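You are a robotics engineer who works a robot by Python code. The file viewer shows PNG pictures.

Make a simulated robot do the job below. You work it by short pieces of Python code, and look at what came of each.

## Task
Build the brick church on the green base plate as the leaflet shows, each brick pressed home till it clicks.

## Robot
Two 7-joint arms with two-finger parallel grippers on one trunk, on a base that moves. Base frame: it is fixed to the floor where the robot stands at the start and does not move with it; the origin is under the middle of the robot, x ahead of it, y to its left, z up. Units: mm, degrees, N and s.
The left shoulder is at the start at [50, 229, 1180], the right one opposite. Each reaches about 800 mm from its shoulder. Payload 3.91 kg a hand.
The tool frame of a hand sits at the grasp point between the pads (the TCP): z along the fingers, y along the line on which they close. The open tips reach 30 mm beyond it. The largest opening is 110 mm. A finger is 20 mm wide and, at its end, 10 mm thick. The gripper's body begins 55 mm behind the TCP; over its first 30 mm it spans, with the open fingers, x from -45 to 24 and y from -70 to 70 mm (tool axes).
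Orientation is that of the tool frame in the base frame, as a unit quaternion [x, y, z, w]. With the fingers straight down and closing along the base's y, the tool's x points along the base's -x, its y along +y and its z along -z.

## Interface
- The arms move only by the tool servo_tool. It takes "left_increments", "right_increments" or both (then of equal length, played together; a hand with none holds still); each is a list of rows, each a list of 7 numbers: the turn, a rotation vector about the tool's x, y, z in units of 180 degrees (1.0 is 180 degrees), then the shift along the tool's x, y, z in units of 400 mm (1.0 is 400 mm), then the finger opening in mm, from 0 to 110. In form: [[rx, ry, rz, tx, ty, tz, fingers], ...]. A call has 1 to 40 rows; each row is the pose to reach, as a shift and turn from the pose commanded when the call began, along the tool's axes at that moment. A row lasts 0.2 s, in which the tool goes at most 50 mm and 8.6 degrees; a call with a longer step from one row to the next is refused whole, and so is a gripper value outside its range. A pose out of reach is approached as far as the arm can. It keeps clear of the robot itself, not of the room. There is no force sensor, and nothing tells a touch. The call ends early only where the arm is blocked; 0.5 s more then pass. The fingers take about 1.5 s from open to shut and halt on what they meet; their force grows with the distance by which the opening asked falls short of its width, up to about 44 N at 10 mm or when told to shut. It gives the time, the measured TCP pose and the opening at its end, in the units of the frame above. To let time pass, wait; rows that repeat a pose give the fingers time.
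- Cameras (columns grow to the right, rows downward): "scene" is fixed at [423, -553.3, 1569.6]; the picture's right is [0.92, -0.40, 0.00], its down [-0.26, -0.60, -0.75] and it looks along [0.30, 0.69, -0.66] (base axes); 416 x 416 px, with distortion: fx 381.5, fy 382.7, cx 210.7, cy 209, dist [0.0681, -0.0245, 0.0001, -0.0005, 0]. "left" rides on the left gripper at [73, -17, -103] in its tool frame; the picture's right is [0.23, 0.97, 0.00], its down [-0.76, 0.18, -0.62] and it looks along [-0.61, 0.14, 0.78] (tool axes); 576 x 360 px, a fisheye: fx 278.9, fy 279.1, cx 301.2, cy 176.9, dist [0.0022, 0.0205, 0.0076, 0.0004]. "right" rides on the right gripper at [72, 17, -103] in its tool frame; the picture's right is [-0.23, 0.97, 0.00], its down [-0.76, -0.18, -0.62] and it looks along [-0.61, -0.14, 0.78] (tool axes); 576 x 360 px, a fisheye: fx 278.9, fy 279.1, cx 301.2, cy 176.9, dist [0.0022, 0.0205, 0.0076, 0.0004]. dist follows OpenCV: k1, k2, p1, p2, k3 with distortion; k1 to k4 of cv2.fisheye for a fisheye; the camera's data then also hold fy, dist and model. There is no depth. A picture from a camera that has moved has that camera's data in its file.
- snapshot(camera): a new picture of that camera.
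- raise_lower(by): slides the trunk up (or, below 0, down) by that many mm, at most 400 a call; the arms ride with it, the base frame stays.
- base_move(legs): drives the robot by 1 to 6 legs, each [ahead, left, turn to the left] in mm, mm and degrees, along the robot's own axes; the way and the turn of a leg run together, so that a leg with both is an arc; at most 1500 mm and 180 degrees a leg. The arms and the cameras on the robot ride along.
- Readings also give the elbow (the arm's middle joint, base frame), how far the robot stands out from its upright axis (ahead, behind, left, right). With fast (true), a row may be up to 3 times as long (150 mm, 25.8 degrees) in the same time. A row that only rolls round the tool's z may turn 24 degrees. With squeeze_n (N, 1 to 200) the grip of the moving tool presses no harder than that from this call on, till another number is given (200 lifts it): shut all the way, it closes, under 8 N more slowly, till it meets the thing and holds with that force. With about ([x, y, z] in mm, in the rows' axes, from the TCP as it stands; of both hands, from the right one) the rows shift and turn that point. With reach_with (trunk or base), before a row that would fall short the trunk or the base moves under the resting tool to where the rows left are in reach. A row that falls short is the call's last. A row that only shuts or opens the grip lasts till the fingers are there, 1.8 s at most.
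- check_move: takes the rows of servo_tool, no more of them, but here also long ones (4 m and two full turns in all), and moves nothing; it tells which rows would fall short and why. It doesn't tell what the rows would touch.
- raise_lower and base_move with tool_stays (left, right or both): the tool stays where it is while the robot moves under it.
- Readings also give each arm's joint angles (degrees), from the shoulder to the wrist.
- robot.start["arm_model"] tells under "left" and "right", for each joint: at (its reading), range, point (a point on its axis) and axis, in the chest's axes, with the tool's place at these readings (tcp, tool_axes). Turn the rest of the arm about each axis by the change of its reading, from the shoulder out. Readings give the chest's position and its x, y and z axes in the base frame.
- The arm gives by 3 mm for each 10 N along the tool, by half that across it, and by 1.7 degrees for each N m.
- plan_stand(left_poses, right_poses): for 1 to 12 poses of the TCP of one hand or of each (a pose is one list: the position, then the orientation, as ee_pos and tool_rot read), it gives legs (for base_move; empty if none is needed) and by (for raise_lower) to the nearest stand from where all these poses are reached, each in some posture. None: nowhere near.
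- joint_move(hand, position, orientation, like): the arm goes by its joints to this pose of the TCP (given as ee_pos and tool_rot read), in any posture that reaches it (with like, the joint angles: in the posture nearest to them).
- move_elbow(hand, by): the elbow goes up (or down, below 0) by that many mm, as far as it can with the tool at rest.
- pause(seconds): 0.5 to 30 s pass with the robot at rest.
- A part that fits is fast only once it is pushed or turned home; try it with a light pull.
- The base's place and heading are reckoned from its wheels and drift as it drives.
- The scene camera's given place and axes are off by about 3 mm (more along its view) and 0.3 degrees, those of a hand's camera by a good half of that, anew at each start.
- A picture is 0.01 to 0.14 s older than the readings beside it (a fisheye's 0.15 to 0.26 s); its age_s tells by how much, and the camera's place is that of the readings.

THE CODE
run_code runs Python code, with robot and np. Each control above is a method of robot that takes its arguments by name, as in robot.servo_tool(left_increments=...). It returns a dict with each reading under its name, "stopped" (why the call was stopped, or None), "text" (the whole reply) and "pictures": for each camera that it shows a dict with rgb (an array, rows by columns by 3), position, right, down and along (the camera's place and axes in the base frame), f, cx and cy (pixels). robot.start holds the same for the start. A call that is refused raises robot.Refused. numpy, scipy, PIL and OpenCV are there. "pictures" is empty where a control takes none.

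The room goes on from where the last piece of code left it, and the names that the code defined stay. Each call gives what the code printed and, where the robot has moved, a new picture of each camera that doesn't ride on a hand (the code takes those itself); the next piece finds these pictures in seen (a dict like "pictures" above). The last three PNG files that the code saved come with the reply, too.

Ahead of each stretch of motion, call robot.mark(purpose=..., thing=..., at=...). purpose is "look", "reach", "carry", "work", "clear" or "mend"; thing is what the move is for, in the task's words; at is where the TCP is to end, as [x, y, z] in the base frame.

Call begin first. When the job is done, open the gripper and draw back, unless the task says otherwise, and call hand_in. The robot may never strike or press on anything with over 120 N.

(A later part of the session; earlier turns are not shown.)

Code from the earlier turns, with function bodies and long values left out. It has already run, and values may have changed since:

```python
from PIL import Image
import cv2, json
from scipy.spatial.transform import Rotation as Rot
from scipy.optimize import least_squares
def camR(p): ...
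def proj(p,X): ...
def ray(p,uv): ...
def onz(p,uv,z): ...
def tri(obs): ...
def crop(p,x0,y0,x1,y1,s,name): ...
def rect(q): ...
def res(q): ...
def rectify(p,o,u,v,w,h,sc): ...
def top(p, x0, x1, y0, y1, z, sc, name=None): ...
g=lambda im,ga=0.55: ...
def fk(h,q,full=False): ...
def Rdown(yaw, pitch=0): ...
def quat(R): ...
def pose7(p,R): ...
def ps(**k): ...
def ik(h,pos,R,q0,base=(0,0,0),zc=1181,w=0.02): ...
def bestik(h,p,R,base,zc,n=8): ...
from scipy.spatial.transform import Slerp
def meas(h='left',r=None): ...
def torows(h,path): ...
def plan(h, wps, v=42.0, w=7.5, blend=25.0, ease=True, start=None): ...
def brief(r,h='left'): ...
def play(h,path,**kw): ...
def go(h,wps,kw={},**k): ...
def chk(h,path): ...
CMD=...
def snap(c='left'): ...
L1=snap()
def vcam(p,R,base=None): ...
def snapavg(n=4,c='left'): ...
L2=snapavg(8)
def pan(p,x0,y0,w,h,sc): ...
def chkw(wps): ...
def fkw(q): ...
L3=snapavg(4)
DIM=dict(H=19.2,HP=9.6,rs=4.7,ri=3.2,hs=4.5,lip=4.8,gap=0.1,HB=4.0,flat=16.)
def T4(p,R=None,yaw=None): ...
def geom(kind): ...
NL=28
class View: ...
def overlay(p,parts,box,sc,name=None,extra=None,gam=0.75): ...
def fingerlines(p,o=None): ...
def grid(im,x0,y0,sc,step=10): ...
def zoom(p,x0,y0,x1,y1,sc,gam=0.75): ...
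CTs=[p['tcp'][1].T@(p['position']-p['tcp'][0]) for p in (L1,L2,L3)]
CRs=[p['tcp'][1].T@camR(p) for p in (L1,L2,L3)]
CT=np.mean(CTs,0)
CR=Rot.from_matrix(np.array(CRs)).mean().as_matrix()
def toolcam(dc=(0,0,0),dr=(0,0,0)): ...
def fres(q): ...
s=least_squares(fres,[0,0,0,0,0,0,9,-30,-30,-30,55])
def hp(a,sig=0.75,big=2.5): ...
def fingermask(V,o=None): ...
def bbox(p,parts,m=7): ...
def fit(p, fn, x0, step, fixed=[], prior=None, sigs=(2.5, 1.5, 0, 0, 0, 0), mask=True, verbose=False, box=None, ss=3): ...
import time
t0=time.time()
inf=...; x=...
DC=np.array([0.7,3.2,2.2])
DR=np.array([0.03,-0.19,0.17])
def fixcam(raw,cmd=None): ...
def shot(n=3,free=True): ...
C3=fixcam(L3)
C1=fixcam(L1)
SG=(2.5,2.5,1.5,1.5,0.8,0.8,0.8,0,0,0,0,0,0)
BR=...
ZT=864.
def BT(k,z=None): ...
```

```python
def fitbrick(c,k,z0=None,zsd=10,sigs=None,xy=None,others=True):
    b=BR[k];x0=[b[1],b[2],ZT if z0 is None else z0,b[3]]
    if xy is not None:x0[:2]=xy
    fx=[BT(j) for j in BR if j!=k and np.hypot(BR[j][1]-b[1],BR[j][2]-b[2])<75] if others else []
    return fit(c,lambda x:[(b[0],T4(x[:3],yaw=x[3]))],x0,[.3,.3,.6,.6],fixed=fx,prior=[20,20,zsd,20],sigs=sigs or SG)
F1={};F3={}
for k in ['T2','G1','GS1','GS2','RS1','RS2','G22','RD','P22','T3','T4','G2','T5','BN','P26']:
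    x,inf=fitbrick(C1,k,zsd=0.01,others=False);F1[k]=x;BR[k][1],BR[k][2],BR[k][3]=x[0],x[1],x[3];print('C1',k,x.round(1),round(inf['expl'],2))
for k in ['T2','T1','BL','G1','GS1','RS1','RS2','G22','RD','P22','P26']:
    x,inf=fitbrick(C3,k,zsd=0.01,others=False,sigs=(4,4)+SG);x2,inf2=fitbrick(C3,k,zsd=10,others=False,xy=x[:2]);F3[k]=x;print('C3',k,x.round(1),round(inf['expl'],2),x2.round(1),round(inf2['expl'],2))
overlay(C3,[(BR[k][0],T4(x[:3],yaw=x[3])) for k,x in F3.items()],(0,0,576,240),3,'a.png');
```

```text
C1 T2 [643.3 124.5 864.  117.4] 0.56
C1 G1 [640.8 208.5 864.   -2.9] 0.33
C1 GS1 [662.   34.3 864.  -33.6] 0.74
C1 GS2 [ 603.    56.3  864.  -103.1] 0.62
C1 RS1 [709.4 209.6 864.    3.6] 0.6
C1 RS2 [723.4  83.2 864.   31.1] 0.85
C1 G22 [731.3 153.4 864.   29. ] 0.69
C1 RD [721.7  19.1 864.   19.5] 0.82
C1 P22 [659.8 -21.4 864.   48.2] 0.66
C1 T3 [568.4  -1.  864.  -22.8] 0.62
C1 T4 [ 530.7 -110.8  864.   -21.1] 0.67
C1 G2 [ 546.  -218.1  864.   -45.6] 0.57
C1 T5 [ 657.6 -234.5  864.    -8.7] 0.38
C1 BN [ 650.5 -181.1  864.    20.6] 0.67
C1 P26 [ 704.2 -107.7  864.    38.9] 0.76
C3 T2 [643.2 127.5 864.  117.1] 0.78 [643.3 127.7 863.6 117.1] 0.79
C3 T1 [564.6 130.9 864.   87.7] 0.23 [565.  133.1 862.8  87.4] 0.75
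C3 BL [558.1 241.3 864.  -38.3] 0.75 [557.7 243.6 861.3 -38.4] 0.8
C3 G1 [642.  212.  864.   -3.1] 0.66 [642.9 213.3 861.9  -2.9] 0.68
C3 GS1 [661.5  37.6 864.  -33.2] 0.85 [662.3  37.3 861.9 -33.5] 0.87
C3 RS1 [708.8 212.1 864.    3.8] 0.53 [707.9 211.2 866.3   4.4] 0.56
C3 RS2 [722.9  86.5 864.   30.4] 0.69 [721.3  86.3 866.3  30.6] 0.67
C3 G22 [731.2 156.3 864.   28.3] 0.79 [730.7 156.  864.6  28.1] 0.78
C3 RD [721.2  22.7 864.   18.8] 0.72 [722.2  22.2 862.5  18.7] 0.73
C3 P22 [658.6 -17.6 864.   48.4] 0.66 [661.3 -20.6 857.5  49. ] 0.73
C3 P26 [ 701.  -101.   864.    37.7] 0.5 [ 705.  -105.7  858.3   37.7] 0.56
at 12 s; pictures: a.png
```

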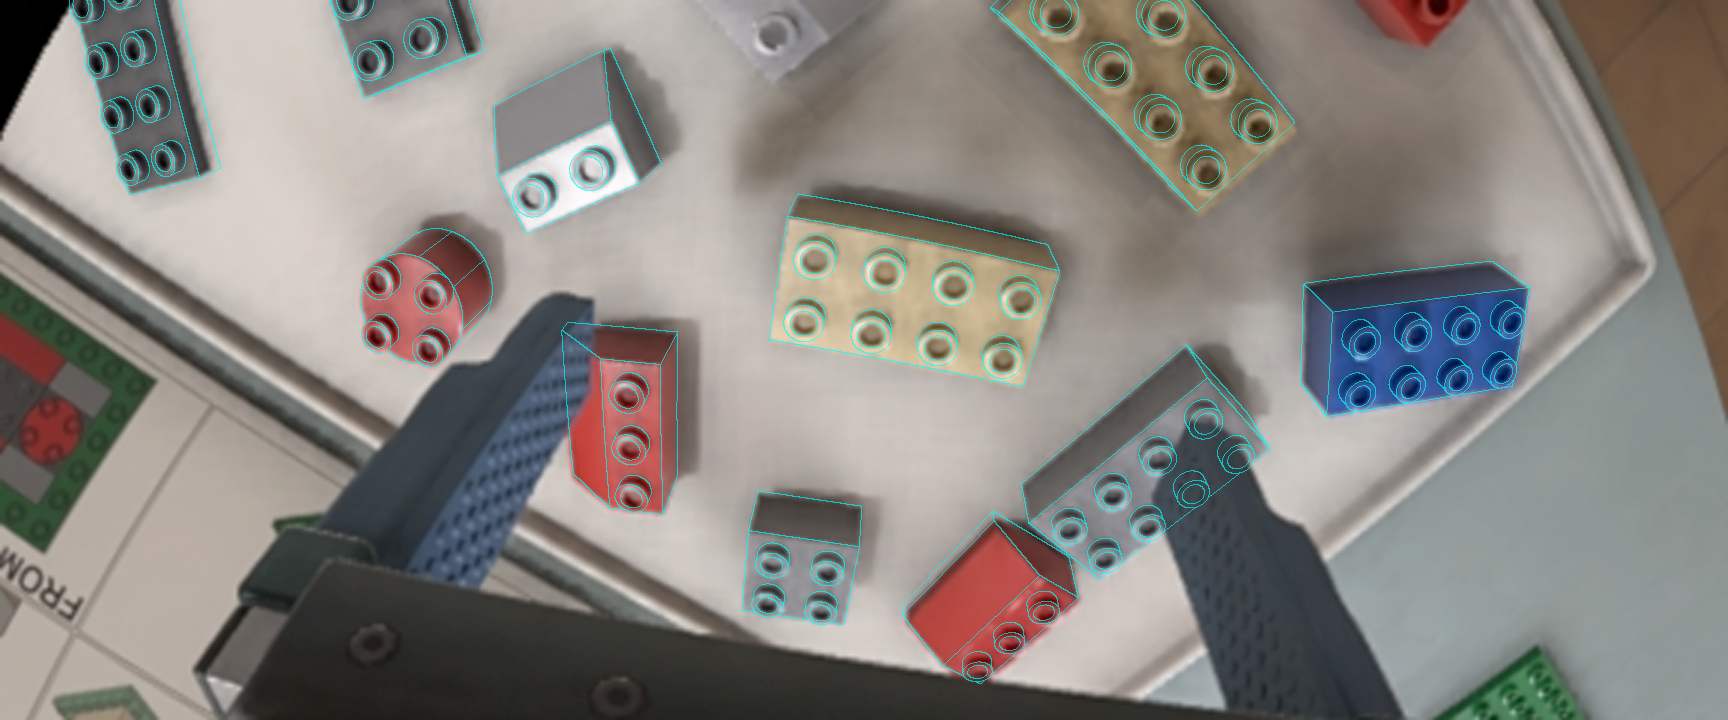

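```python
def fitdims(c,k,x0,names,zsd=10):
    D0=dict(DIM)
    class Lz(list):
        pass
    def fn(x):
        for n_,v_ in zip(names,x[4:]):DIM[n_]=v_
        return [(BR[k][0],T4(x[:3],yaw=x[3]))]
    x,inf=fit(c,fn,list(x0)+[DIM[n_] for n_ in names],[.3,.3,.6,.6]+[.25]*len(names),prior=[20,20,zsd,20]+[3]*len(names),sigs=(0.8,0.8)+(0,)*14,ss=4)
    DIM.update(D0);print(k,x[:4].round(2),{n_:round(v_,2) for n_,v_ in zip(names,x[4:])},inf['sd'].round(2),round(inf['expl'],2));return x
for k in ['T2','BL','G1','G22']: fitdims(C3,k,F3[k],['rs','ri','hs','gap','H'])
fitdims(C3,'T1',[565,133.1,862.8,87.4],['rs','ri','hs','gap'])
for k in ['GS1','RS1','RS2']: fitdims(C3,k,F3[k],['lip','flat','hs'])
DIM['HP']=6.4
fitdims(C3,'P22',[660.5,-20,862,49],['HP','hs'],0.5);fitdims(C3,'P26',[704.5,-105,862,37.7],['HP','hs'],0.5)
Image.fromarray(np.hstack([zoom(C3,155,10,230,85,10),zoom(C3,295,160,370,235,10)])).save('a.png')
```

```text
T2 [643.11 127.51 863.21 117.14] {'rs': np.float64(4.71), 'ri': np.float64(2.93), 'hs': np.float64(3.83), 'gap': np.float64(0.21), 'H': np.float64(20.59)} [0.05 0.05 0.18 0.04 0.03 0.03 0.1  0.04 0.14] 0.83
BL [558.   241.61 863.86 -38.21] {'rs': np.float64(4.62), 'ri': np.float64(3.06), 'hs': np.float64(4.18), 'gap': np.float64(0.52), 'H': np.float64(19.03)} [0.04 0.14 0.17 0.07 0.05 0.06 0.09 0.05 0.15] 0.83
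G1 [642.15 211.34 865.09  -2.95] {'rs': np.float64(4.49), 'ri': np.float64(3.09), 'hs': np.float64(4.02), 'gap': np.float64(0.4), 'H': np.float64(18.56)} [0.08 0.14 0.18 0.08 0.07 0.07 0.1  0.07 0.12] 0.72
G22 [730.56 155.87 864.46  28.24] {'rs': np.float64(4.63), 'ri': np.float64(3.13), 'hs': np.float64(3.66), 'gap': np.float64(0.42), 'H': np.float64(19.9)} [0.15 0.09 0.2  0.15 0.09 0.1  0.12 0.07 0.16] 0.82
T1 [565.17 133.06 863.66  87.49] {'rs': np.float64(4.69), 'ri': np.float64(2.79), 'hs': np.float64(3.83), 'gap': np.float64(0.3)} [0.03 0.05 0.19 0.05 0.03 0.02 0.14 0.05] 0.85
GS1 [662.08  37.25 862.34 -33.54] {'lip': np.float64(6.76), 'flat': np.float64(15.73), 'hs': np.float64(4.29)} [0.08 0.04 0.21 0.11 0.4  0.04 0.13] 0.88
RS1 [708.68 212.14 865.53   4.3 ] {'lip': np.float64(2.78), 'flat': np.float64(16.69), 'hs': np.float64(4.23)} [0.17 0.22 0.29 0.24 0.23 0.49 0.19] 0.6
RS2 [722.66  86.45 864.74  30.82] {'lip': np.float64(5.51), 'flat': np.float64(15.51), 'hs': np.float64(3.56)} [0.23 0.07 0.36 0.2  0.35 0.18 0.2 ] 0.71
P22 [660.7  -19.99 862.28  49.  ] {'HP': np.float64(6.37), 'hs': np.float64(3.94)} [0.11 0.12 0.29 0.2  0.17 0.16] 0.78
P26 [ 704.76 -105.29  862.57   37.77] {'HP': np.float64(5.95), 'hs': np.float64(3.85)} [0.08 0.09 0.12 0.09 0.07 0.08] 0.83
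at 12 s; pictures: a.png
```

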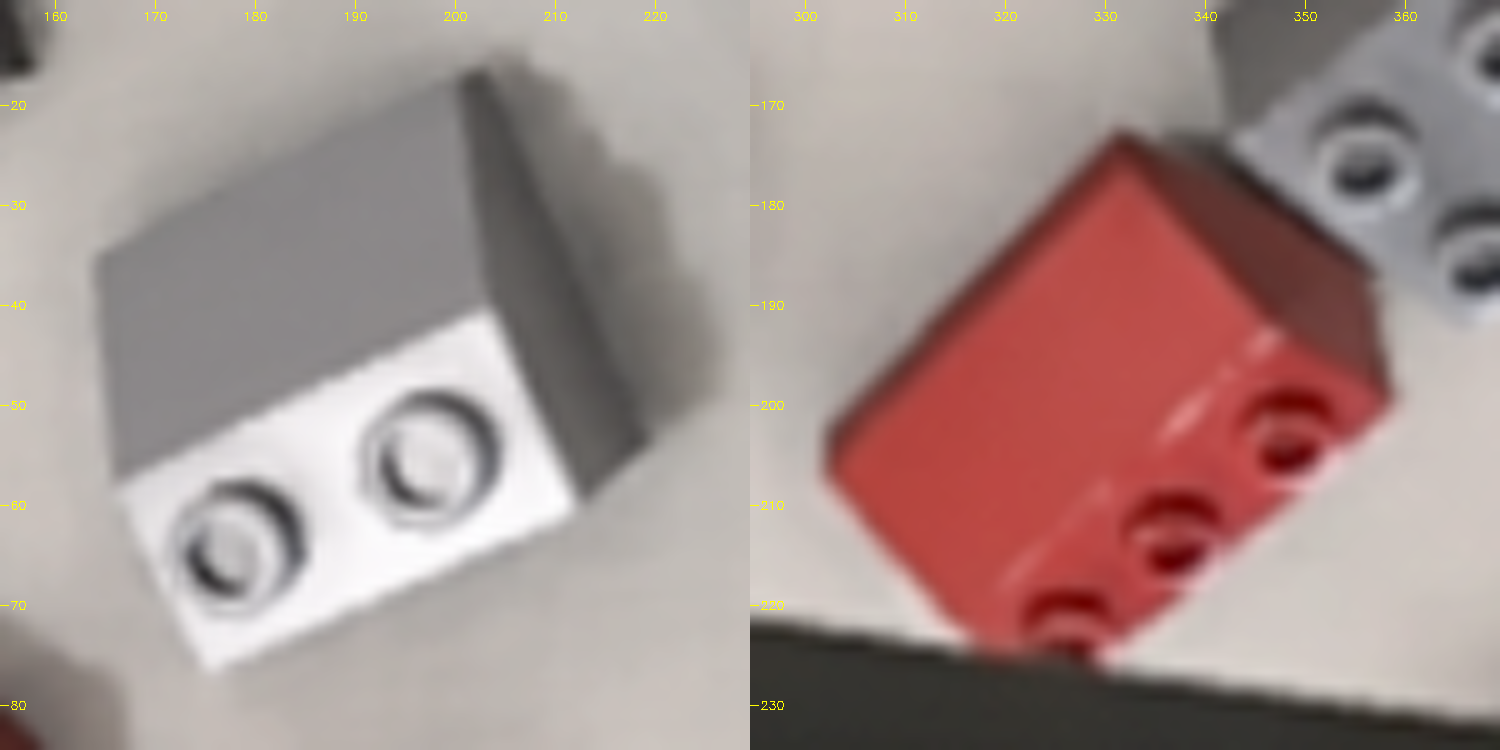

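```python
DIM.update(rs=4.65,ri=3.0,hs=4.0,gap=0.3,lip=5.5,flat=15.8,HP=6.4,HB=6.4);ZT=863.7
for k,x in F3.items():
    if k not in('T1','P22','P26'):BR[k][1:]=[x[0],x[1],x[3]]
BR['T1'][1:]=[565.1,133.1,87.5];BR['P22'][1:]=[660.5,-19.5,49];BR['P26'][1:]=[704.5,-105,38]
for k in ['GS2','T3','T4','G2','T5','BN']:BR[k][2]+=3
print(onz(C1,np.array([[1255,117],[1417,113]])/2.5-.5,866).round(1),onz(C3,np.array([[1283,538],[1338,638]])/2.5-.5,866).round(1))
def grasp_go(xy,yaw,z,o,name):
    robot.mark(purpose='reach',thing=name,at=[float(xy[0]),float(xy[1]),float(z)])
    p=np.array([xy[0],xy[1],z]);R=Rdown(yaw)
    return go('left',[(p+[0,0,22],R,o,25),(p,R,o,14)])
def grip(o=0,**kw):
    p,R=CMD['left'];return play('left',[(p,R,o)],**kw)
d=CMD['left'][0]-C3['pm'];print(d)
grasp_go(np.array([643.2,127.5])+d[:2],27.1,ZT+d[2]+39,80,'tan 2x4 brick (step 2)')
A=shot()
r=grip(0)
B=shot()
def toolpose(c,T):
    Tt=np.linalg.inv(T4(*c['tcp']))@T;return Tt
for c in (A,B):
    x,inf=fitbrick(c,'T2');Tt=toolpose(c,T4(x[:3],yaw=x[3]));print(x.round(2),round(inf['expl'],2),'in tool',Tt[:3,3].round(2))
overlay(B,[('b4',T4(x[:3],yaw=x[3]))],(200,60,400,190),8,'a.png',fingerlines(B));
```

```text
[[676.7 438.4 866. ]
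 [676.2 601.5 866. ]] [[582.  434.7 866. ]
 [585.9 605.3 866. ]]
[-1.07642256 -0.06316135 -0.74589865]
t=13.4 left pos [642.3 126.4 902. ] err [ 0.2 -1.   0. ] rot err [-0.31 -0.19 -0.14] open 79.9 q [68.7, 74.1, -82.9, 112.4, 79.4, -79.6, 91.2] chest z 1183.5 stopped None
t=14.5 left pos [641.7 126.2 902.2] err [-0.4 -1.2  0.2] rot err [-0.17  0.2  -0.17] open 62.3 q [68.7, 73.8, -82.8, 112.1, 79.7, -80.0, 91.1] chest z 1183.5 stopped None
[642.66 127.85 862.62 117.08] 0.73 in tool [-0.64  0.36 39.33]
[642.82 128.02 863.98 116.83] 0.72 in tool [-1.    0.23 37.97]
at 15 s; pictures: scene, a.png
```

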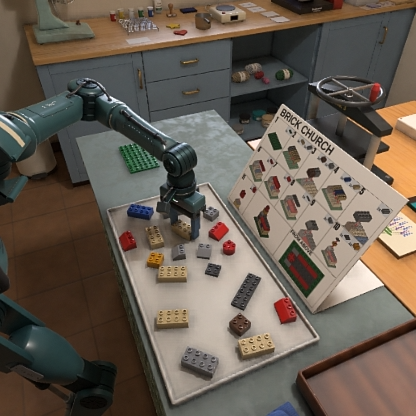

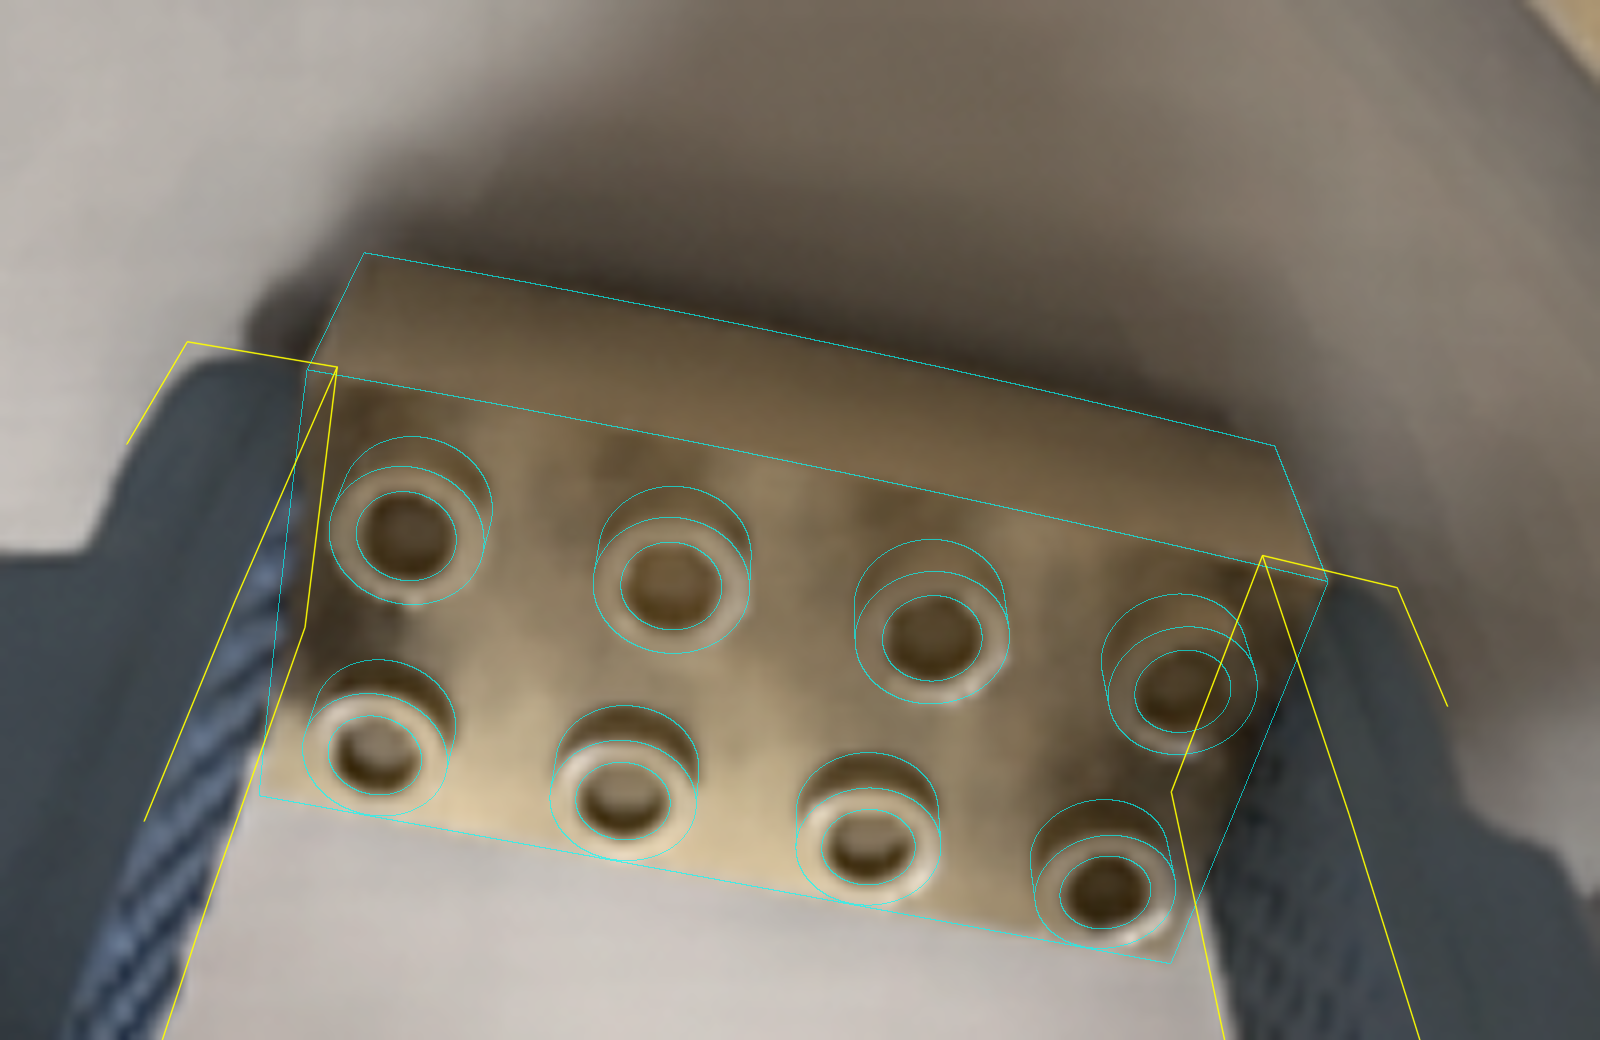

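```python
def carry(tgt,yaw,name,zc=None,lift=40,o=None):
    p,R=CMD['left'];tgt=np.array(tgt,float);zc=max(p[2]+lift+10,tgt[2]+12) if zc is None else zc
    robot.mark(purpose='carry',thing=name,at=tgt.round(1).tolist())
    u=tgt-p;u[2]=0;L=np.linalg.norm(u);u/=L
    a=p+[0,0,lift];b=np.r_[(p+u*min(50,L/3))[:2],zc];c=np.r_[(tgt-u*min(60,L/3))[:2],zc]
    R1=Rdown(yaw);sl=Slerp([0,1],Rot.from_matrix(np.array([R,R1])))
    pl=plan('left',[(a,R,o,22),(b,sl(0.12).as_matrix(),o,38),(c,sl(0.9).as_matrix(),o),(tgt,R1,o,30)])
    rr=robot.check_move(left_increments=torows('left',pl[:40]))
    if 'every row' not in rr['text']: print(rr['text']);return None
    return play('left',pl)
r=carry([645,520,928],0,'tan 2x4 brick (step 2), lengthwise at the back')
C4=shot(4)
overlay(C4,[('g10',T4([630,520,860],yaw=90))],(100,0,500,240),4,'a.png');
```

```text
t=17.8 left pos [646.1 521.3 927.9] err [ 1.1  1.3 -0.1] rot err [ 0.   -0.23  0.  ] open 62.3 q [69.8, 104.5, -89.7, 72.7, 100.9, -73.0, -8.1] chest z 1181.0 stopped None
at 18 s; pictures: scene, a.png
```

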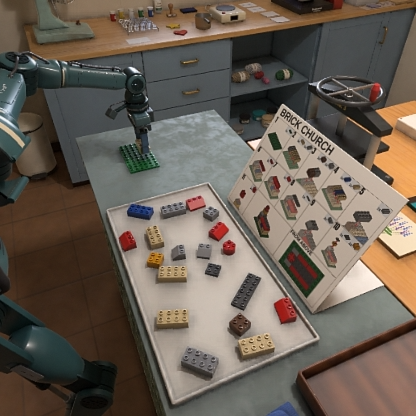

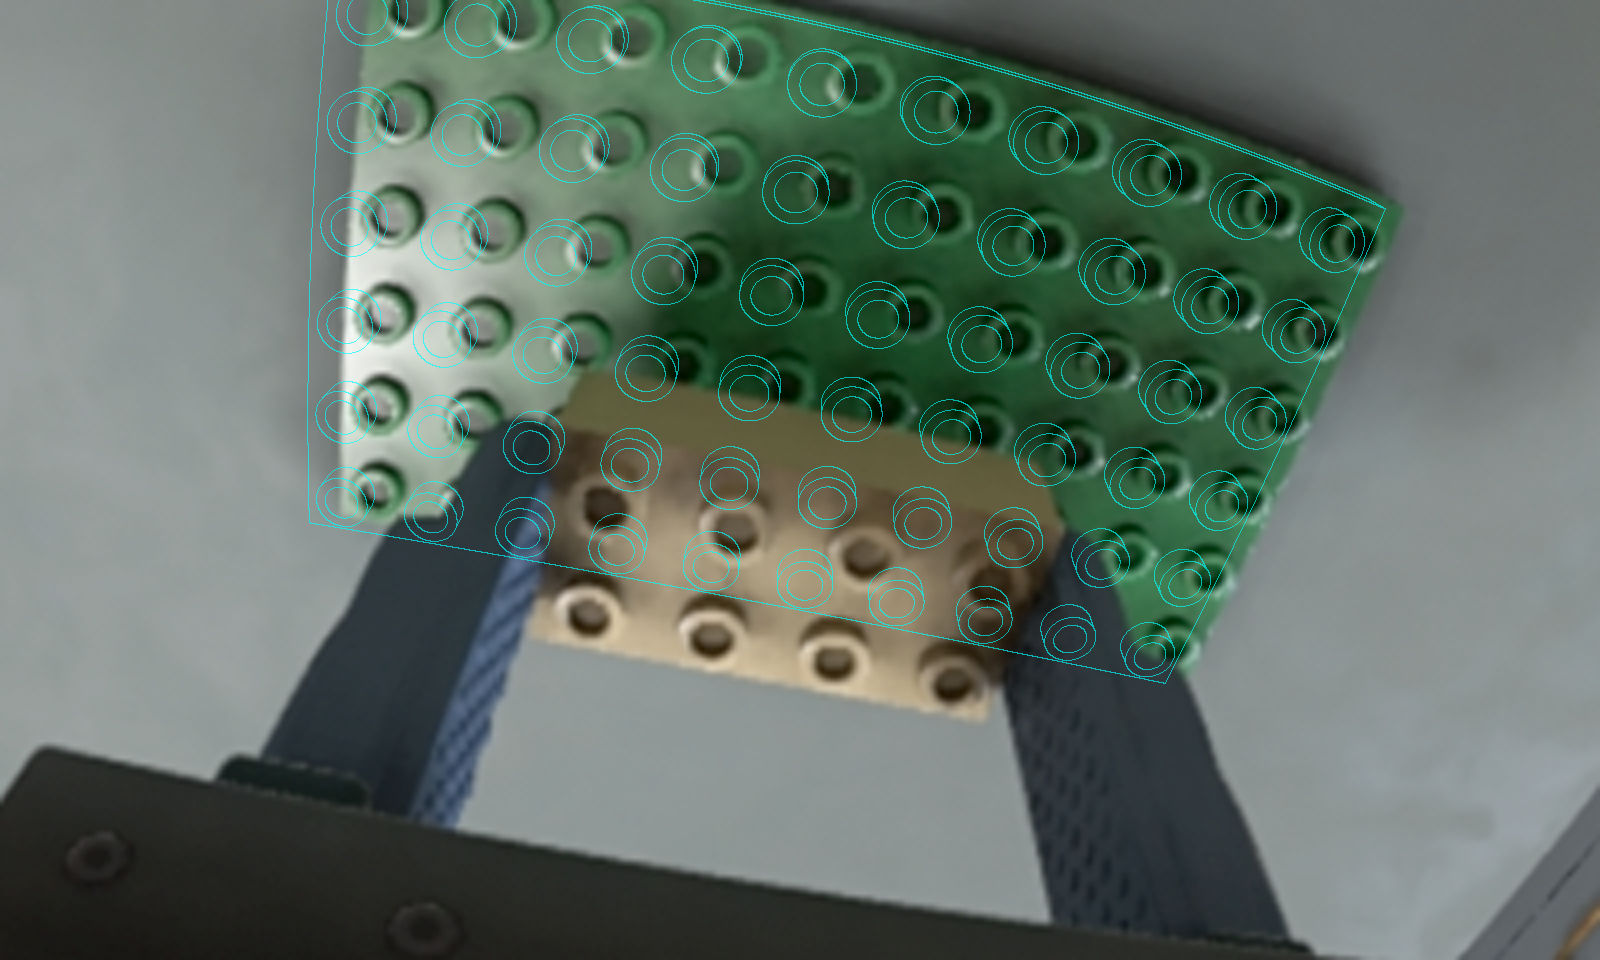

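```python
def fingermask(V,o=None,zs=None):
    p=V.p;tp,R=p['tcp'];o=p['open'] if o is None else o
    lab=np.zeros(V.d.shape[:2],np.int32);zb=np.full(V.d.shape[:2],1e8,np.float32) if zs is None else zs.copy()
    N=np.array([[1,0,0],[-1,0,0],[0,1,0],[0,-1,0],[0,0,1],[0,0,-1.]]);bx=[(-45,24.5,-75,75,-90,-54)]
    for sg in(-1,1):
        for th,z1 in((10.5,30.5),(17,14)):
            y=sorted([sg*(o/2),sg*(o/2+th)]);bx.append((-10.3,10.3,y[0],y[1],-56,z1))
    for b in bx:
        corn=np.array([[x,y,z] for x in b[:2] for y in np.linspace(b[2],b[3],5) for z in b[4:]])
        V.convex(N,np.array([b[1],-b[0],b[3],-b[2],b[5],-b[4]]),T4(tp,R),corn,lab,zb,1)
    return V.down((lab>0).astype(np.float32))>0
def fit(p,fn,x0,step,fixed=[],prior=None,sigs=(2.5,1.5,0,0,0,0),mask=True,verbose=False,box=None,ss=3,xc=None,hide=[]):
    # fn(x)-> list of (kind,T) that move; fixed: parts drawn but not moved; hide: parts whose pixels are left out
    x=np.array(x0,float);xc=x.copy() if xc is None else np.array(xc,float);step=np.array(step,float);mv=fn(x)
    V=View(p,bbox(p,mv,12) if box is None else box,ss)
    base=V.render([(i,k,T) for i,(k,T) in enumerate(fixed)]);nf=len(fixed)
    rend=lambda x:V.render([(nf+i,k,T) for i,(k,T) in enumerate(fn(x))],base)
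    I=np.sqrt(V.img+4)*16
    def mb(a,s_):
        return cv2.GaussianBlur(a*ok[...,None],(0,0),s_).reshape(a.shape)/(cv2.GaussianBlur(ok,(0,0),s_)[...,None]+1e-4)
    hid=V.down((V.render([(0,k,T) for k,T in hide])[0]>0).astype(np.float32))>0
    done=None
    for sg in sigs:
        if done==sg: continue
        def F(a,model):
            if model:a=cv2.GaussianBlur(a,(0,0),0.65).reshape(a.shape)
            if sg:a=mb(a,sg)
            return a-mb(a,2.0+sg*1.5)
        lab,zs=rend(x);ids=np.unique(lab);ids=ids[ids>0]
        bad=(fingermask(V,zs=zs) if mask else np.zeros(V.img.shape[:2],bool))|hid
        ok=(~(cv2.dilate(bad.astype(np.uint8),np.ones((3,3),np.uint8))>0)).astype(np.float32)
        near=cv2.dilate((V.down((lab>nf*NL).astype(np.float32))>0).astype(np.uint8),np.ones((7+int(sg*2),)*2,np.uint8))>0
        sel=near&(ok>0)
        if sel.sum()<50: print('not in view');return x,None
        ms=[V.down((lab==k).astype(np.float32)) for k in np.r_[0,ids]]
        M=np.stack([F(m[...,None],1)[...,0][sel] for m in ms[1:]],1)
        Y=F(I,0)[sel];w=np.ones(len(Y))
        c0=np.array([(lambda m:(I*m[...,None]).sum((0,1))/(m.sum()))(m*ok+1e-9) for m in ms]);c0=c0[1:]-c0[0]
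        for _ in range(3):
            A=M*w[:,None];col=np.linalg.solve(A.T@M+0.05*np.eye(len(ids)),A.T@Y+0.05*c0);r=Y-M@col;e=np.linalg.norm(r,axis=1);w=1/(1+(e/(3*np.median(e)+1e-3))**2)
        lut=np.zeros(((nf+len(mv))*NL+2,3),np.float32);lut[ids]=col
        for i in range(nf+len(mv)):
            own=[k for k in ids if 1+i*NL<=k<1+(i+1)*NL]
            if own:
                for k in range(1+i*NL,1+(i+1)*NL):
                    if k not in own: lut[k]=lut[own].mean(0)
        J=[]
        for j in range(len(x)):
            d=np.zeros(len(x));d[j]=step[j]*(1+sg*0.7)
            J.append(F(V.down(lut[rend(x+d)[0]]-lut[rend(x-d)[0]]),1)[sel]/(2*d[j]))
        J=np.array(J);A=M*w[:,None];G=np.linalg.inv(A.T@M+0.05*np.eye(len(ids)))
        Jp=np.array([j-M@(G@(A.T@j)) for j in J]) if sg<1 else J
        s2=(w*e*e).sum()/w.sum()/3*25
        Hh=np.einsum('inc,jnc,n->ij',Jp,Jp,w)/s2;b=np.einsum('inc,nc,n->i',Jp,r,w)/s2
        if prior is not None:
            Pm=1/np.array(prior,float)**2;Hh=Hh+np.diag(Pm);b=b+Pm*(xc-x)
        dx=np.linalg.solve(Hh+1e-6*np.eye(len(x)),b);lim=np.abs(dx/(step*(5+5*sg))).max();x=x+dx/max(1,lim)
        if np.abs(dx/step).max()<(0.06 if sg==0 else 0.4): done=sg
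        if verbose:print(sg,x.round(2),round(float(np.sqrt(s2/25)),2))
    return x,dict(sd=np.sqrt(np.diag(np.linalg.inv(Hh+1e-6*np.eye(len(x))))),rms=float(np.sqrt(s2/25)),expl=float(1-(r**2).sum()/(Y**2).sum()))
SG=(2.5,)*3+(1.5,)*3+(0.8,)*4+(0,)*12
SF=(1.5,)*2+(0.8,)*4+(0,)*12
def T6(x): return T4(x[:3],Rot.from_euler('z',x[3],degrees=True).as_matrix()@Rot.from_rotvec(np.radians([x[4],x[5],0])).as_matrix())
def X6(T):
    yaw=np.degrees(np.arctan2(T[1,0]-T[0,1],T[0,0]+T[1,1]));rv=Rot.from_matrix(Rot.from_euler('z',-yaw,degrees=True).as_matrix()@T[:3,:3]).as_rotvec();return np.r_[T[:3,3],yaw,np.degrees(rv[:2])]
ST6=[.25,.25,.5,.5,1.,1.]
def fit6(c,kind,x0,tilt=3.,zsd=5.,sigs=None,**k):
    return fit(c,lambda x:[(kind,T6(x))],x0,ST6,prior=[10,10,zsd,10,tilt,tilt],sigs=sigs or SF,**k)
np.set_printoptions(suppress=True,linewidth=150)
xb0=np.r_[CMD['left'][0]+[1,.2,-38.7],90,0,0]
for tl in(3,.01):
    xb,inf=fit6(C4,'b4',xb0,tl);print('brick',xb.round(2),inf['sd'].round(2),round(inf['expl'],2),'tool',toolpose(C4,T6(xb))[:3,3].round(2))
for tl in(3,.01):
    xp,inf=fit(C4,lambda x:[('g10',T6(x))],[628,525,860,90,0,0],[.25,.25,.5,.2,.4,.4],prior=[10,10,10,10,tl,tl],sigs=SG,hide=[('b4',T6(xb))]);print('plate',xp.round(2),inf['sd'].round(2),round(inf['expl'],2))
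overlay(C4,[('g10',T6(xp)),('b4',T6(xb))],(160,0,480,200),5,'a.png');
```

```text
brick [645.95 520.29 890.12  89.98  -0.19  -0.15] [0.05 0.04 0.07 0.06 0.1  0.11] 0.66 tool [-0.81  0.24 37.89]
brick [645.84 520.22 890.19  89.89  -0.    -0.  ] [0.04 0.02 0.07 0.04 0.01 0.01] 0.66 tool [-0.69  0.18 37.81]
plate [628.88 525.11 857.52  90.04  -0.6    0.21] [0.01 0.01 0.03 0.01 0.04 0.03] 0.63
plate [628.8  525.1  857.4   90.1   -0.01   0.01] [0.01 0.01 0.03 0.01 0.01 0.01] 0.61
at 18 s; pictures: a.png
```

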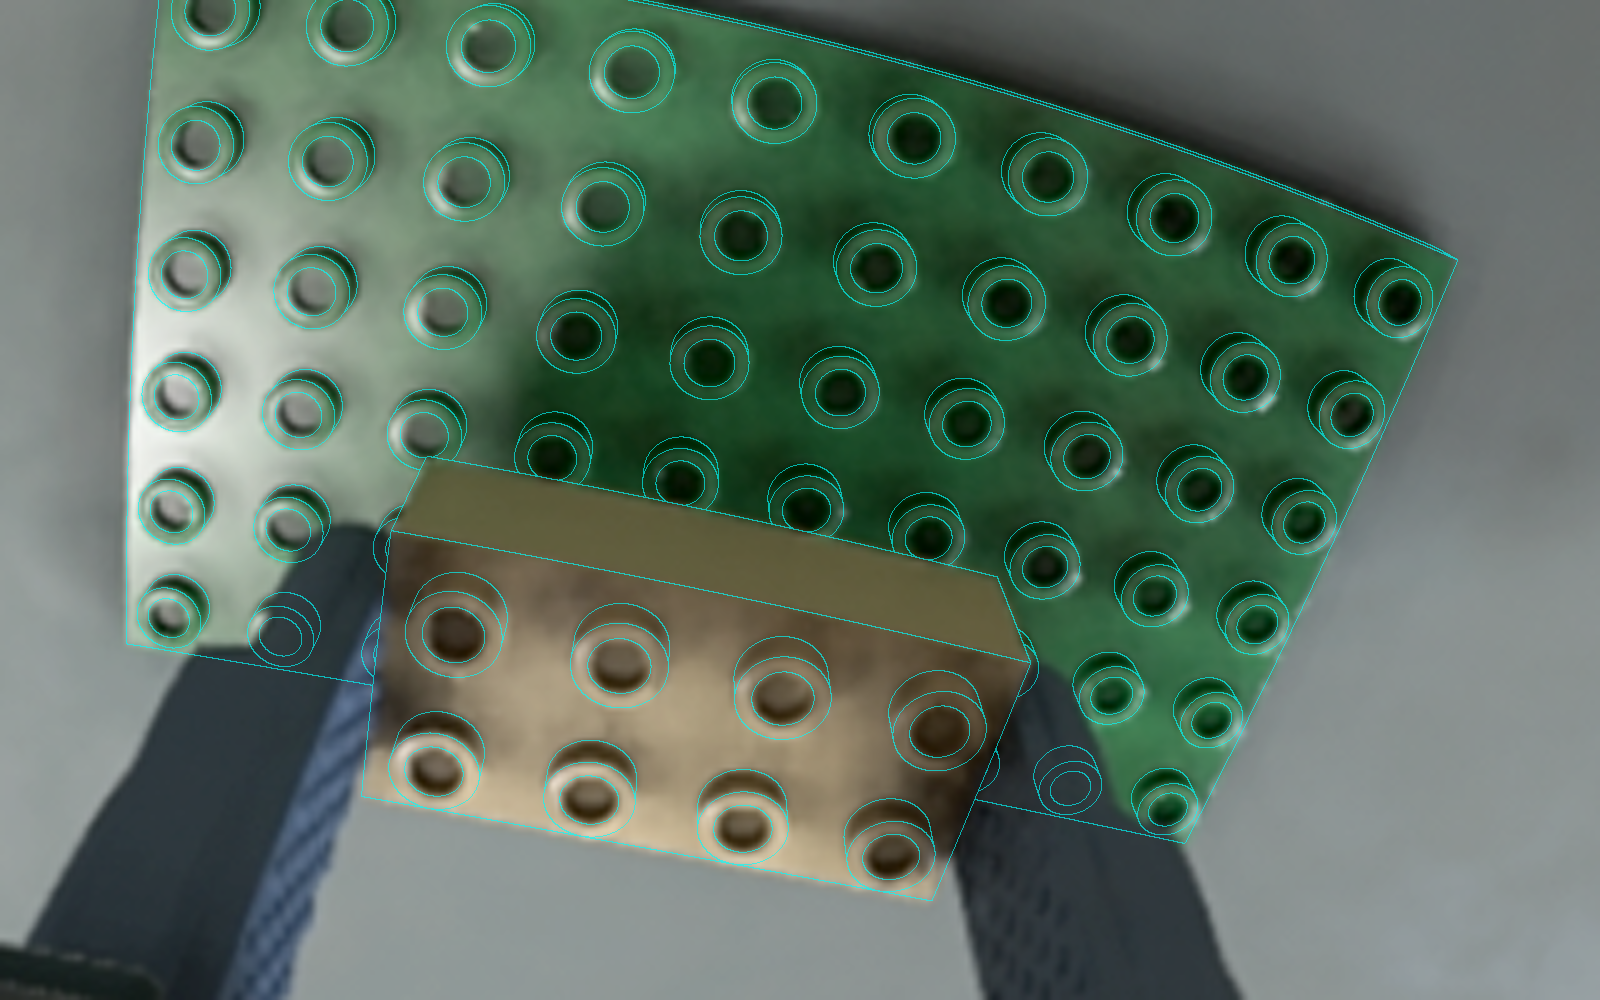

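```python
def shot(n=3,free=True):
    time.sleep(0.4);return fixcam(snapavg(n),CMD['left'][0] if free else None)
def fitplate(c,x0,hide=[],built=[],sigs=None,tl=.01):
    return fit(c,lambda x:[('g10',T6(x))]+[(k,T6(x)@T) for k,T in built],x0,[.25,.25,.5,.2,.4,.4],prior=[10,10,10,10,tl,tl],sigs=sigs or SF,hide=hide,xc=np.r_[x0[:4],0,0])
# place on the plate: plate X points to +y (tower end), plate Y points to the robot (front)
def cell(u,w,z,yaw): return T4([(5-u)*16,(3-w)*16,DIM['HB']+z],yaw=yaw)
H=19.2
PL={'T2':cell(5,4,0,0)}
C4=shot(3)
xb,inf=fit6(C4,'b4',xb,1.);xp,inf2=fitplate(C4,xp,[('b4',T6(xb))]);print(xb.round(2),xp.round(2))
def want(xb,Tt):
    # hand pose that puts the held brick at Tt (the hand stays upright)
    xt=X6(Tt);dy=(xt[3]-xb[3]+45)%90-45;p,R=CMD['left'];Rz=Rot.from_euler('z',dy,degrees=True).as_matrix()
    return xt[:3]-Rz@(xb[:3]-p),Rz@R
seat,Rs=want(xb,T6(xp)@PL['T2']);print(seat)
robot.mark(purpose='carry',thing='tan 2x4 brick (step 2), lengthwise at the back',at=seat.round(1).tolist())
p0=CMD['left'][0].copy()
go('left',[(seat+[0,0,12],Rs,None,12),(seat+[0,0,6.5],Rs,None,8)])
C5=shot(3);dm=CMD['left'][0]-p0
xb2,inf=fit6(C5,'b4',xb+np.r_[dm,0,0,0],1.);xp2,inf2=fitplate(C5,xp,[('b4',T6(xb2))]);print(xb2.round(2),xp2.round(2),'off',(xb2-X6(T6(xp2)@PL['T2'])).round(2))
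overlay(C5,[('g10',T6(xp2)),('b4',T6(xb2))],(160,0,480,200),5,'a.png');
```

```text
[645.99 520.28 890.08  89.96  -0.25  -0.1 ] [628.8  525.09 857.41  90.1   -0.01   0.01]
[643.80392374 524.84249517 901.73453562]
t=18.8 left pos [645.3 524.9 908.4] err [1.5 0.1 0.2] rot err [ 0.   -0.23 -0.15] open 62.3 q [68.9, 103.1, -93.0, 70.6, 102.9, -69.4, -9.6] chest z 1181.0 stopped None
[644.82 525.1  870.3   90.02  -0.27  -0.09] [627.38 524.96 857.99  90.13   0.    -0.01] off [ 1.43  0.11  5.91 -0.11 -0.27 -0.08]
at 19 s; pictures: scene, a.png
```

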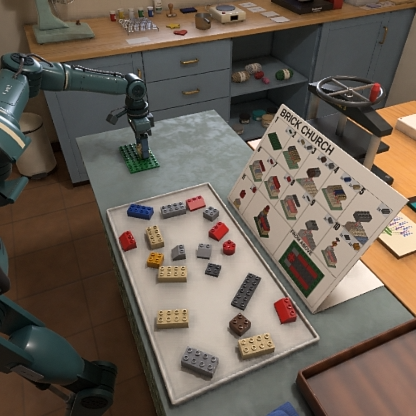

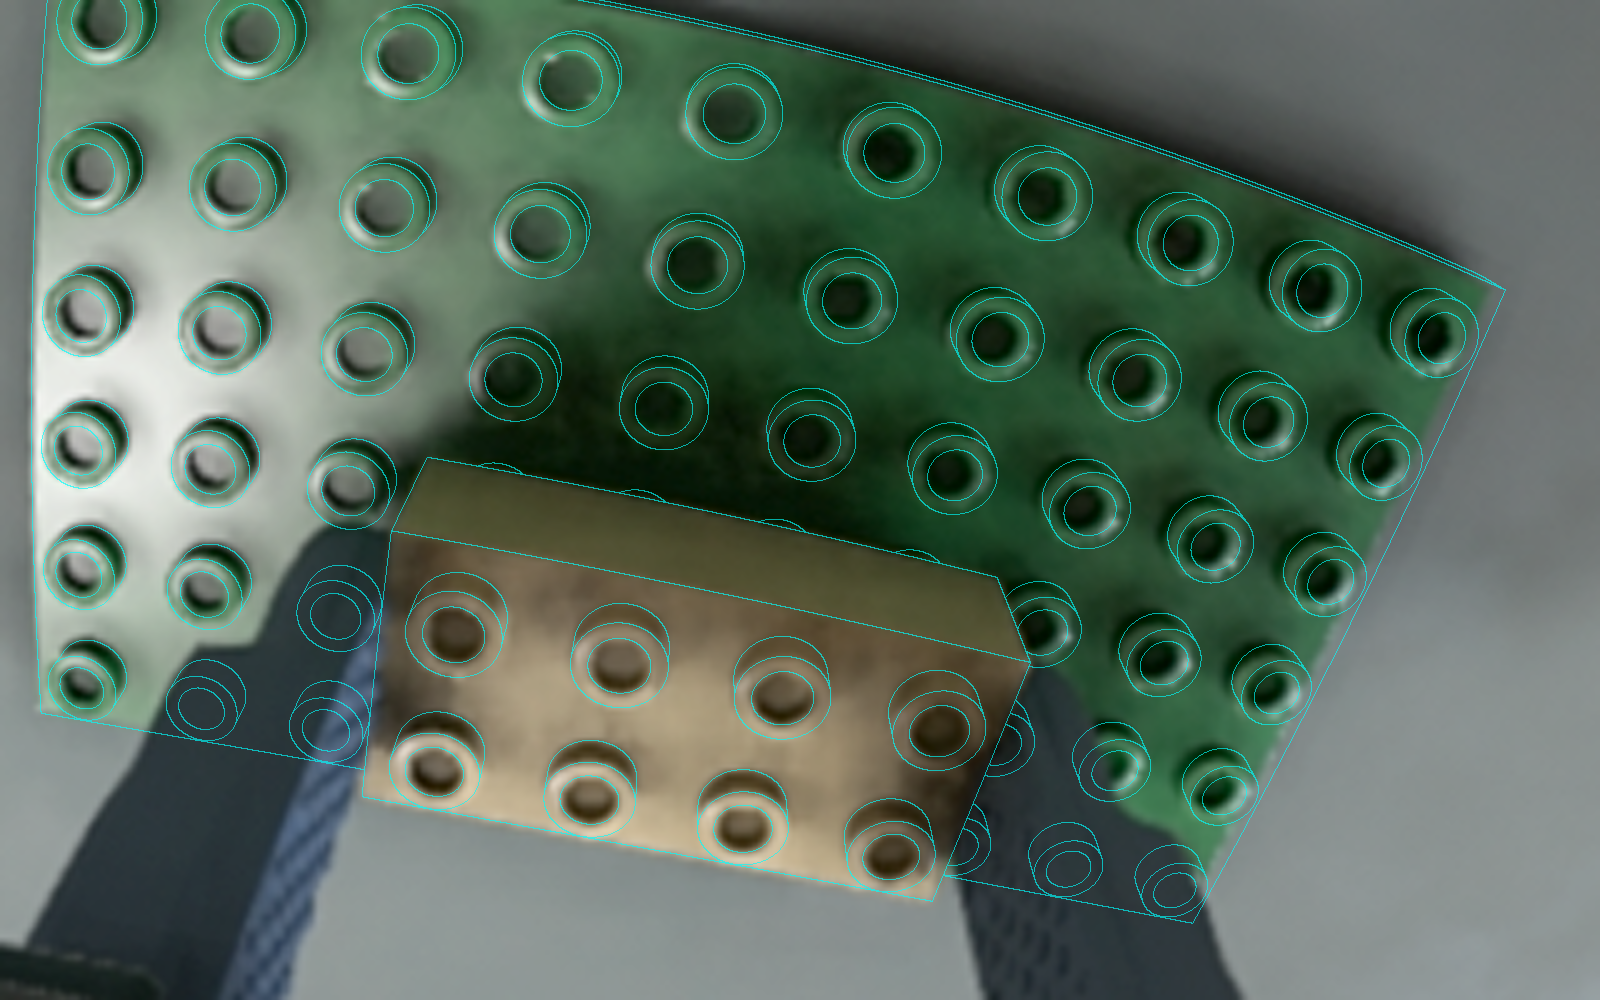

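```python
C5=shot(4)
print(C5['raw']['tcp'][0],C5['pm'],C4['pm'],CMD['left'][0])
for c,x0,xbb in((C4,xp,xb),(C5,xp2,xb2)):
  for tl in(.01,3):
    x_,inf2=fitplate(c,x0,[('b4',T6(xbb))],tl=tl,sigs=SG+(0,)*8);print(x_.round(2),round(inf2['expl'],3),'off',(xbb-X6(T6(x_)@PL['T2'])).round(2))
overlay(C5,[('g10',T6(x_)),('b4',T6(xb2))],(160,0,480,200),5,'a.png');
```

```text
[645.3 524.9 908.4] [645.64600051 525.1203588  908.09663904] [646.18210804 521.26331672 928.74071963] [643.80392374 524.84249517 908.23453562]
[628.79 525.09 857.41  90.1   -0.01   0.01] 0.617 off [ 1.2  -4.84 26.27 -0.14 -0.24 -0.11]
[628.86 525.12 857.53  90.04  -0.56   0.23] 0.632 off [ 1.19 -4.87 25.99 -0.08  0.3  -0.32]
[627.89 524.32 856.14  90.1   -0.01   0.02] 0.569 off [ 0.93  0.76  7.76 -0.08 -0.25 -0.1 ]
[627.98 524.36 856.27  90.02  -0.64   0.3 ] 0.601 off [ 0.91  0.7   7.45 -0.01  0.37 -0.39]
at 19 s; pictures: a.png
```

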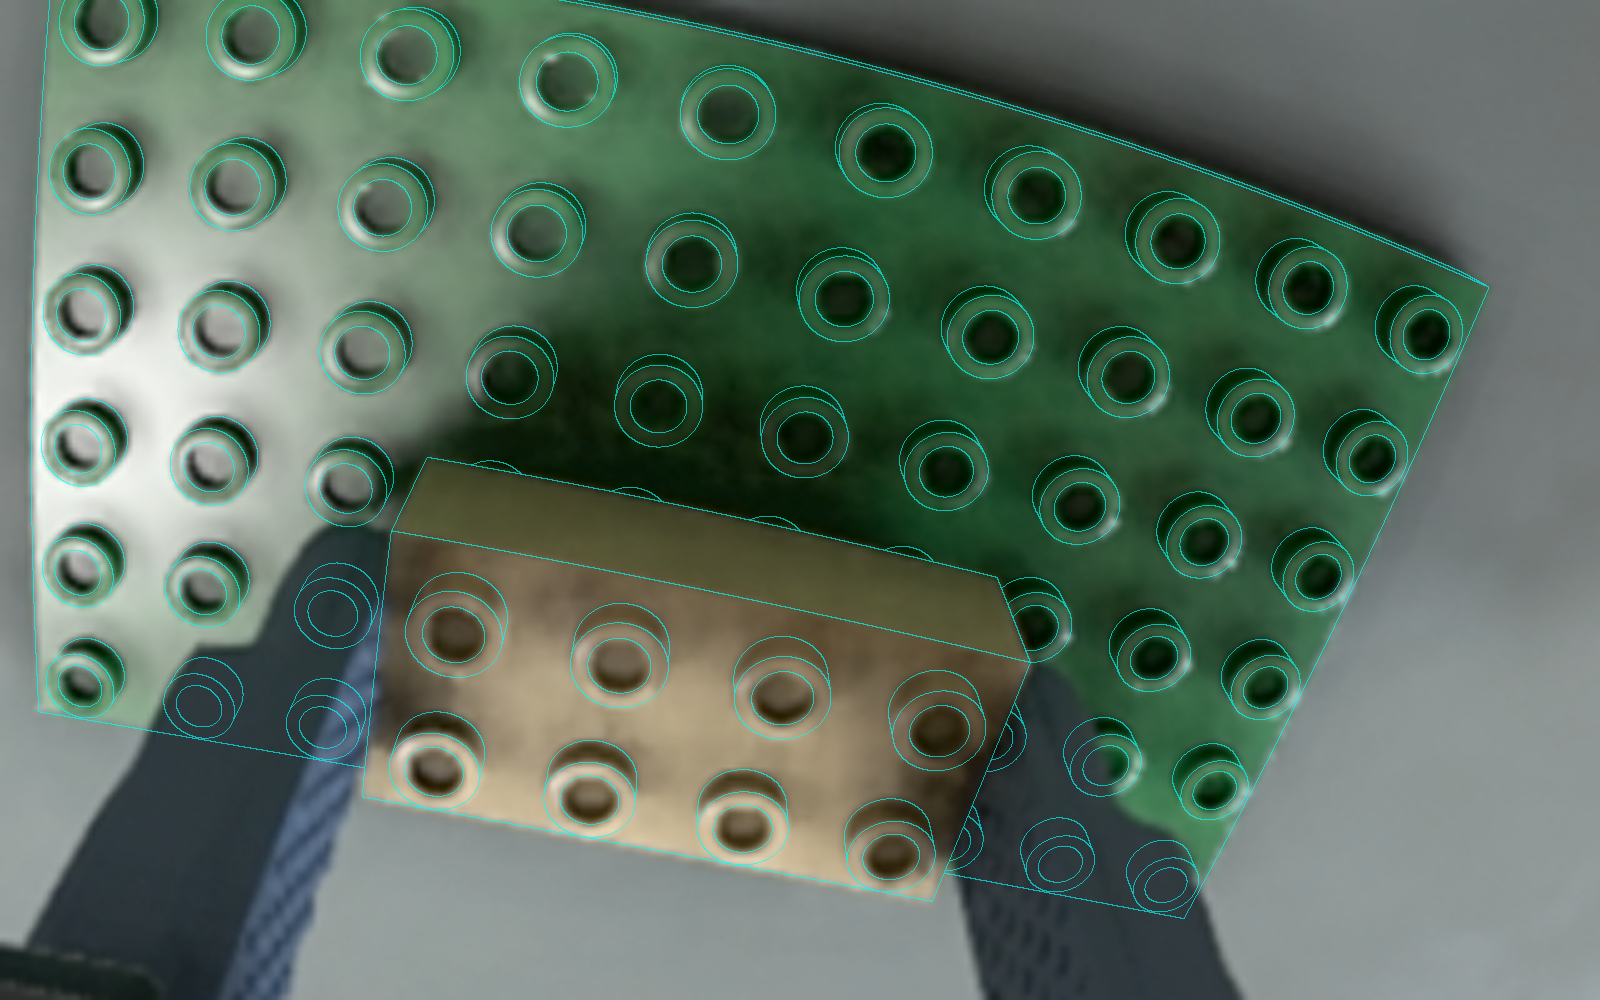

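```python
xp2=x_.copy();xp2[4:]=0
seat=CMD['left'][0]-np.array([0.92,0.72,7.5])
def status(c,kind,key,xb0,xp0,built=[],tilt=2.):
    xb_,i1=fit6(c,kind,xb0,tilt,sigs=SG);xp_,i2=fitplate(c,xp0,[(kind,T6(xb_))],built,sigs=SG+(0,)*6)
    o=xb_-X6(T6(xp_)@PL[key]);o[3]=(o[3]+45)%90-45
    print('brick',xb_.round(2),round(i1['expl'],2),'in tool',toolpose(c,T6(xb_))[:3,3].round(2),'\nplate',xp_[:4].round(2),round(i2['expl'],2),'OFF',o.round(2));return xb_,xp_,o
HT=toolpose(C5,T6(xb2))
robot.mark(purpose='work',thing='press the tan 2x4 brick home',at=seat.round(1).tolist())
go('left',[(seat+[0,0,5],Rs,None,4),(seat+[0,0,-3],Rs,None,4)])
C6=shot(3,free=False);print(C6['pm']-seat)
xpw=xp2+np.r_[C5['pm']-C5['tcp'][0],0,0,0]
xb3,xp3,o=status(C6,'b4','T2',X6(T4(*C6['tcp'])@HT),xpw)
overlay(C6,[('g10',T6(xp3)),('b4',T6(xb3))],(160,0,480,200),5,'a.png');
```

```text
t=19.9 left pos [644.8 523.2 904. ] err [ 1.9 -0.9  6.3] rot err [ 0.12 -0.69 -0.03] open 62.3 q [68.7, 103.3, -93.6, 71.2, 103.2, -68.0, -9.3] chest z 1180.9 stopped None
[ 2.30917214 -0.63917339  4.19627092]
brick [646.56 523.77 867.01  90.08  -0.84  -0.07] 0.72 in tool [-0.89  0.22 37.93] 
plate [630.81 523.82 857.02  90.1 ] 0.57 OFF [-0.25 -0.08  3.59 -0.03 -0.83 -0.08]
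at 20 s; pictures: scene, a.png
```

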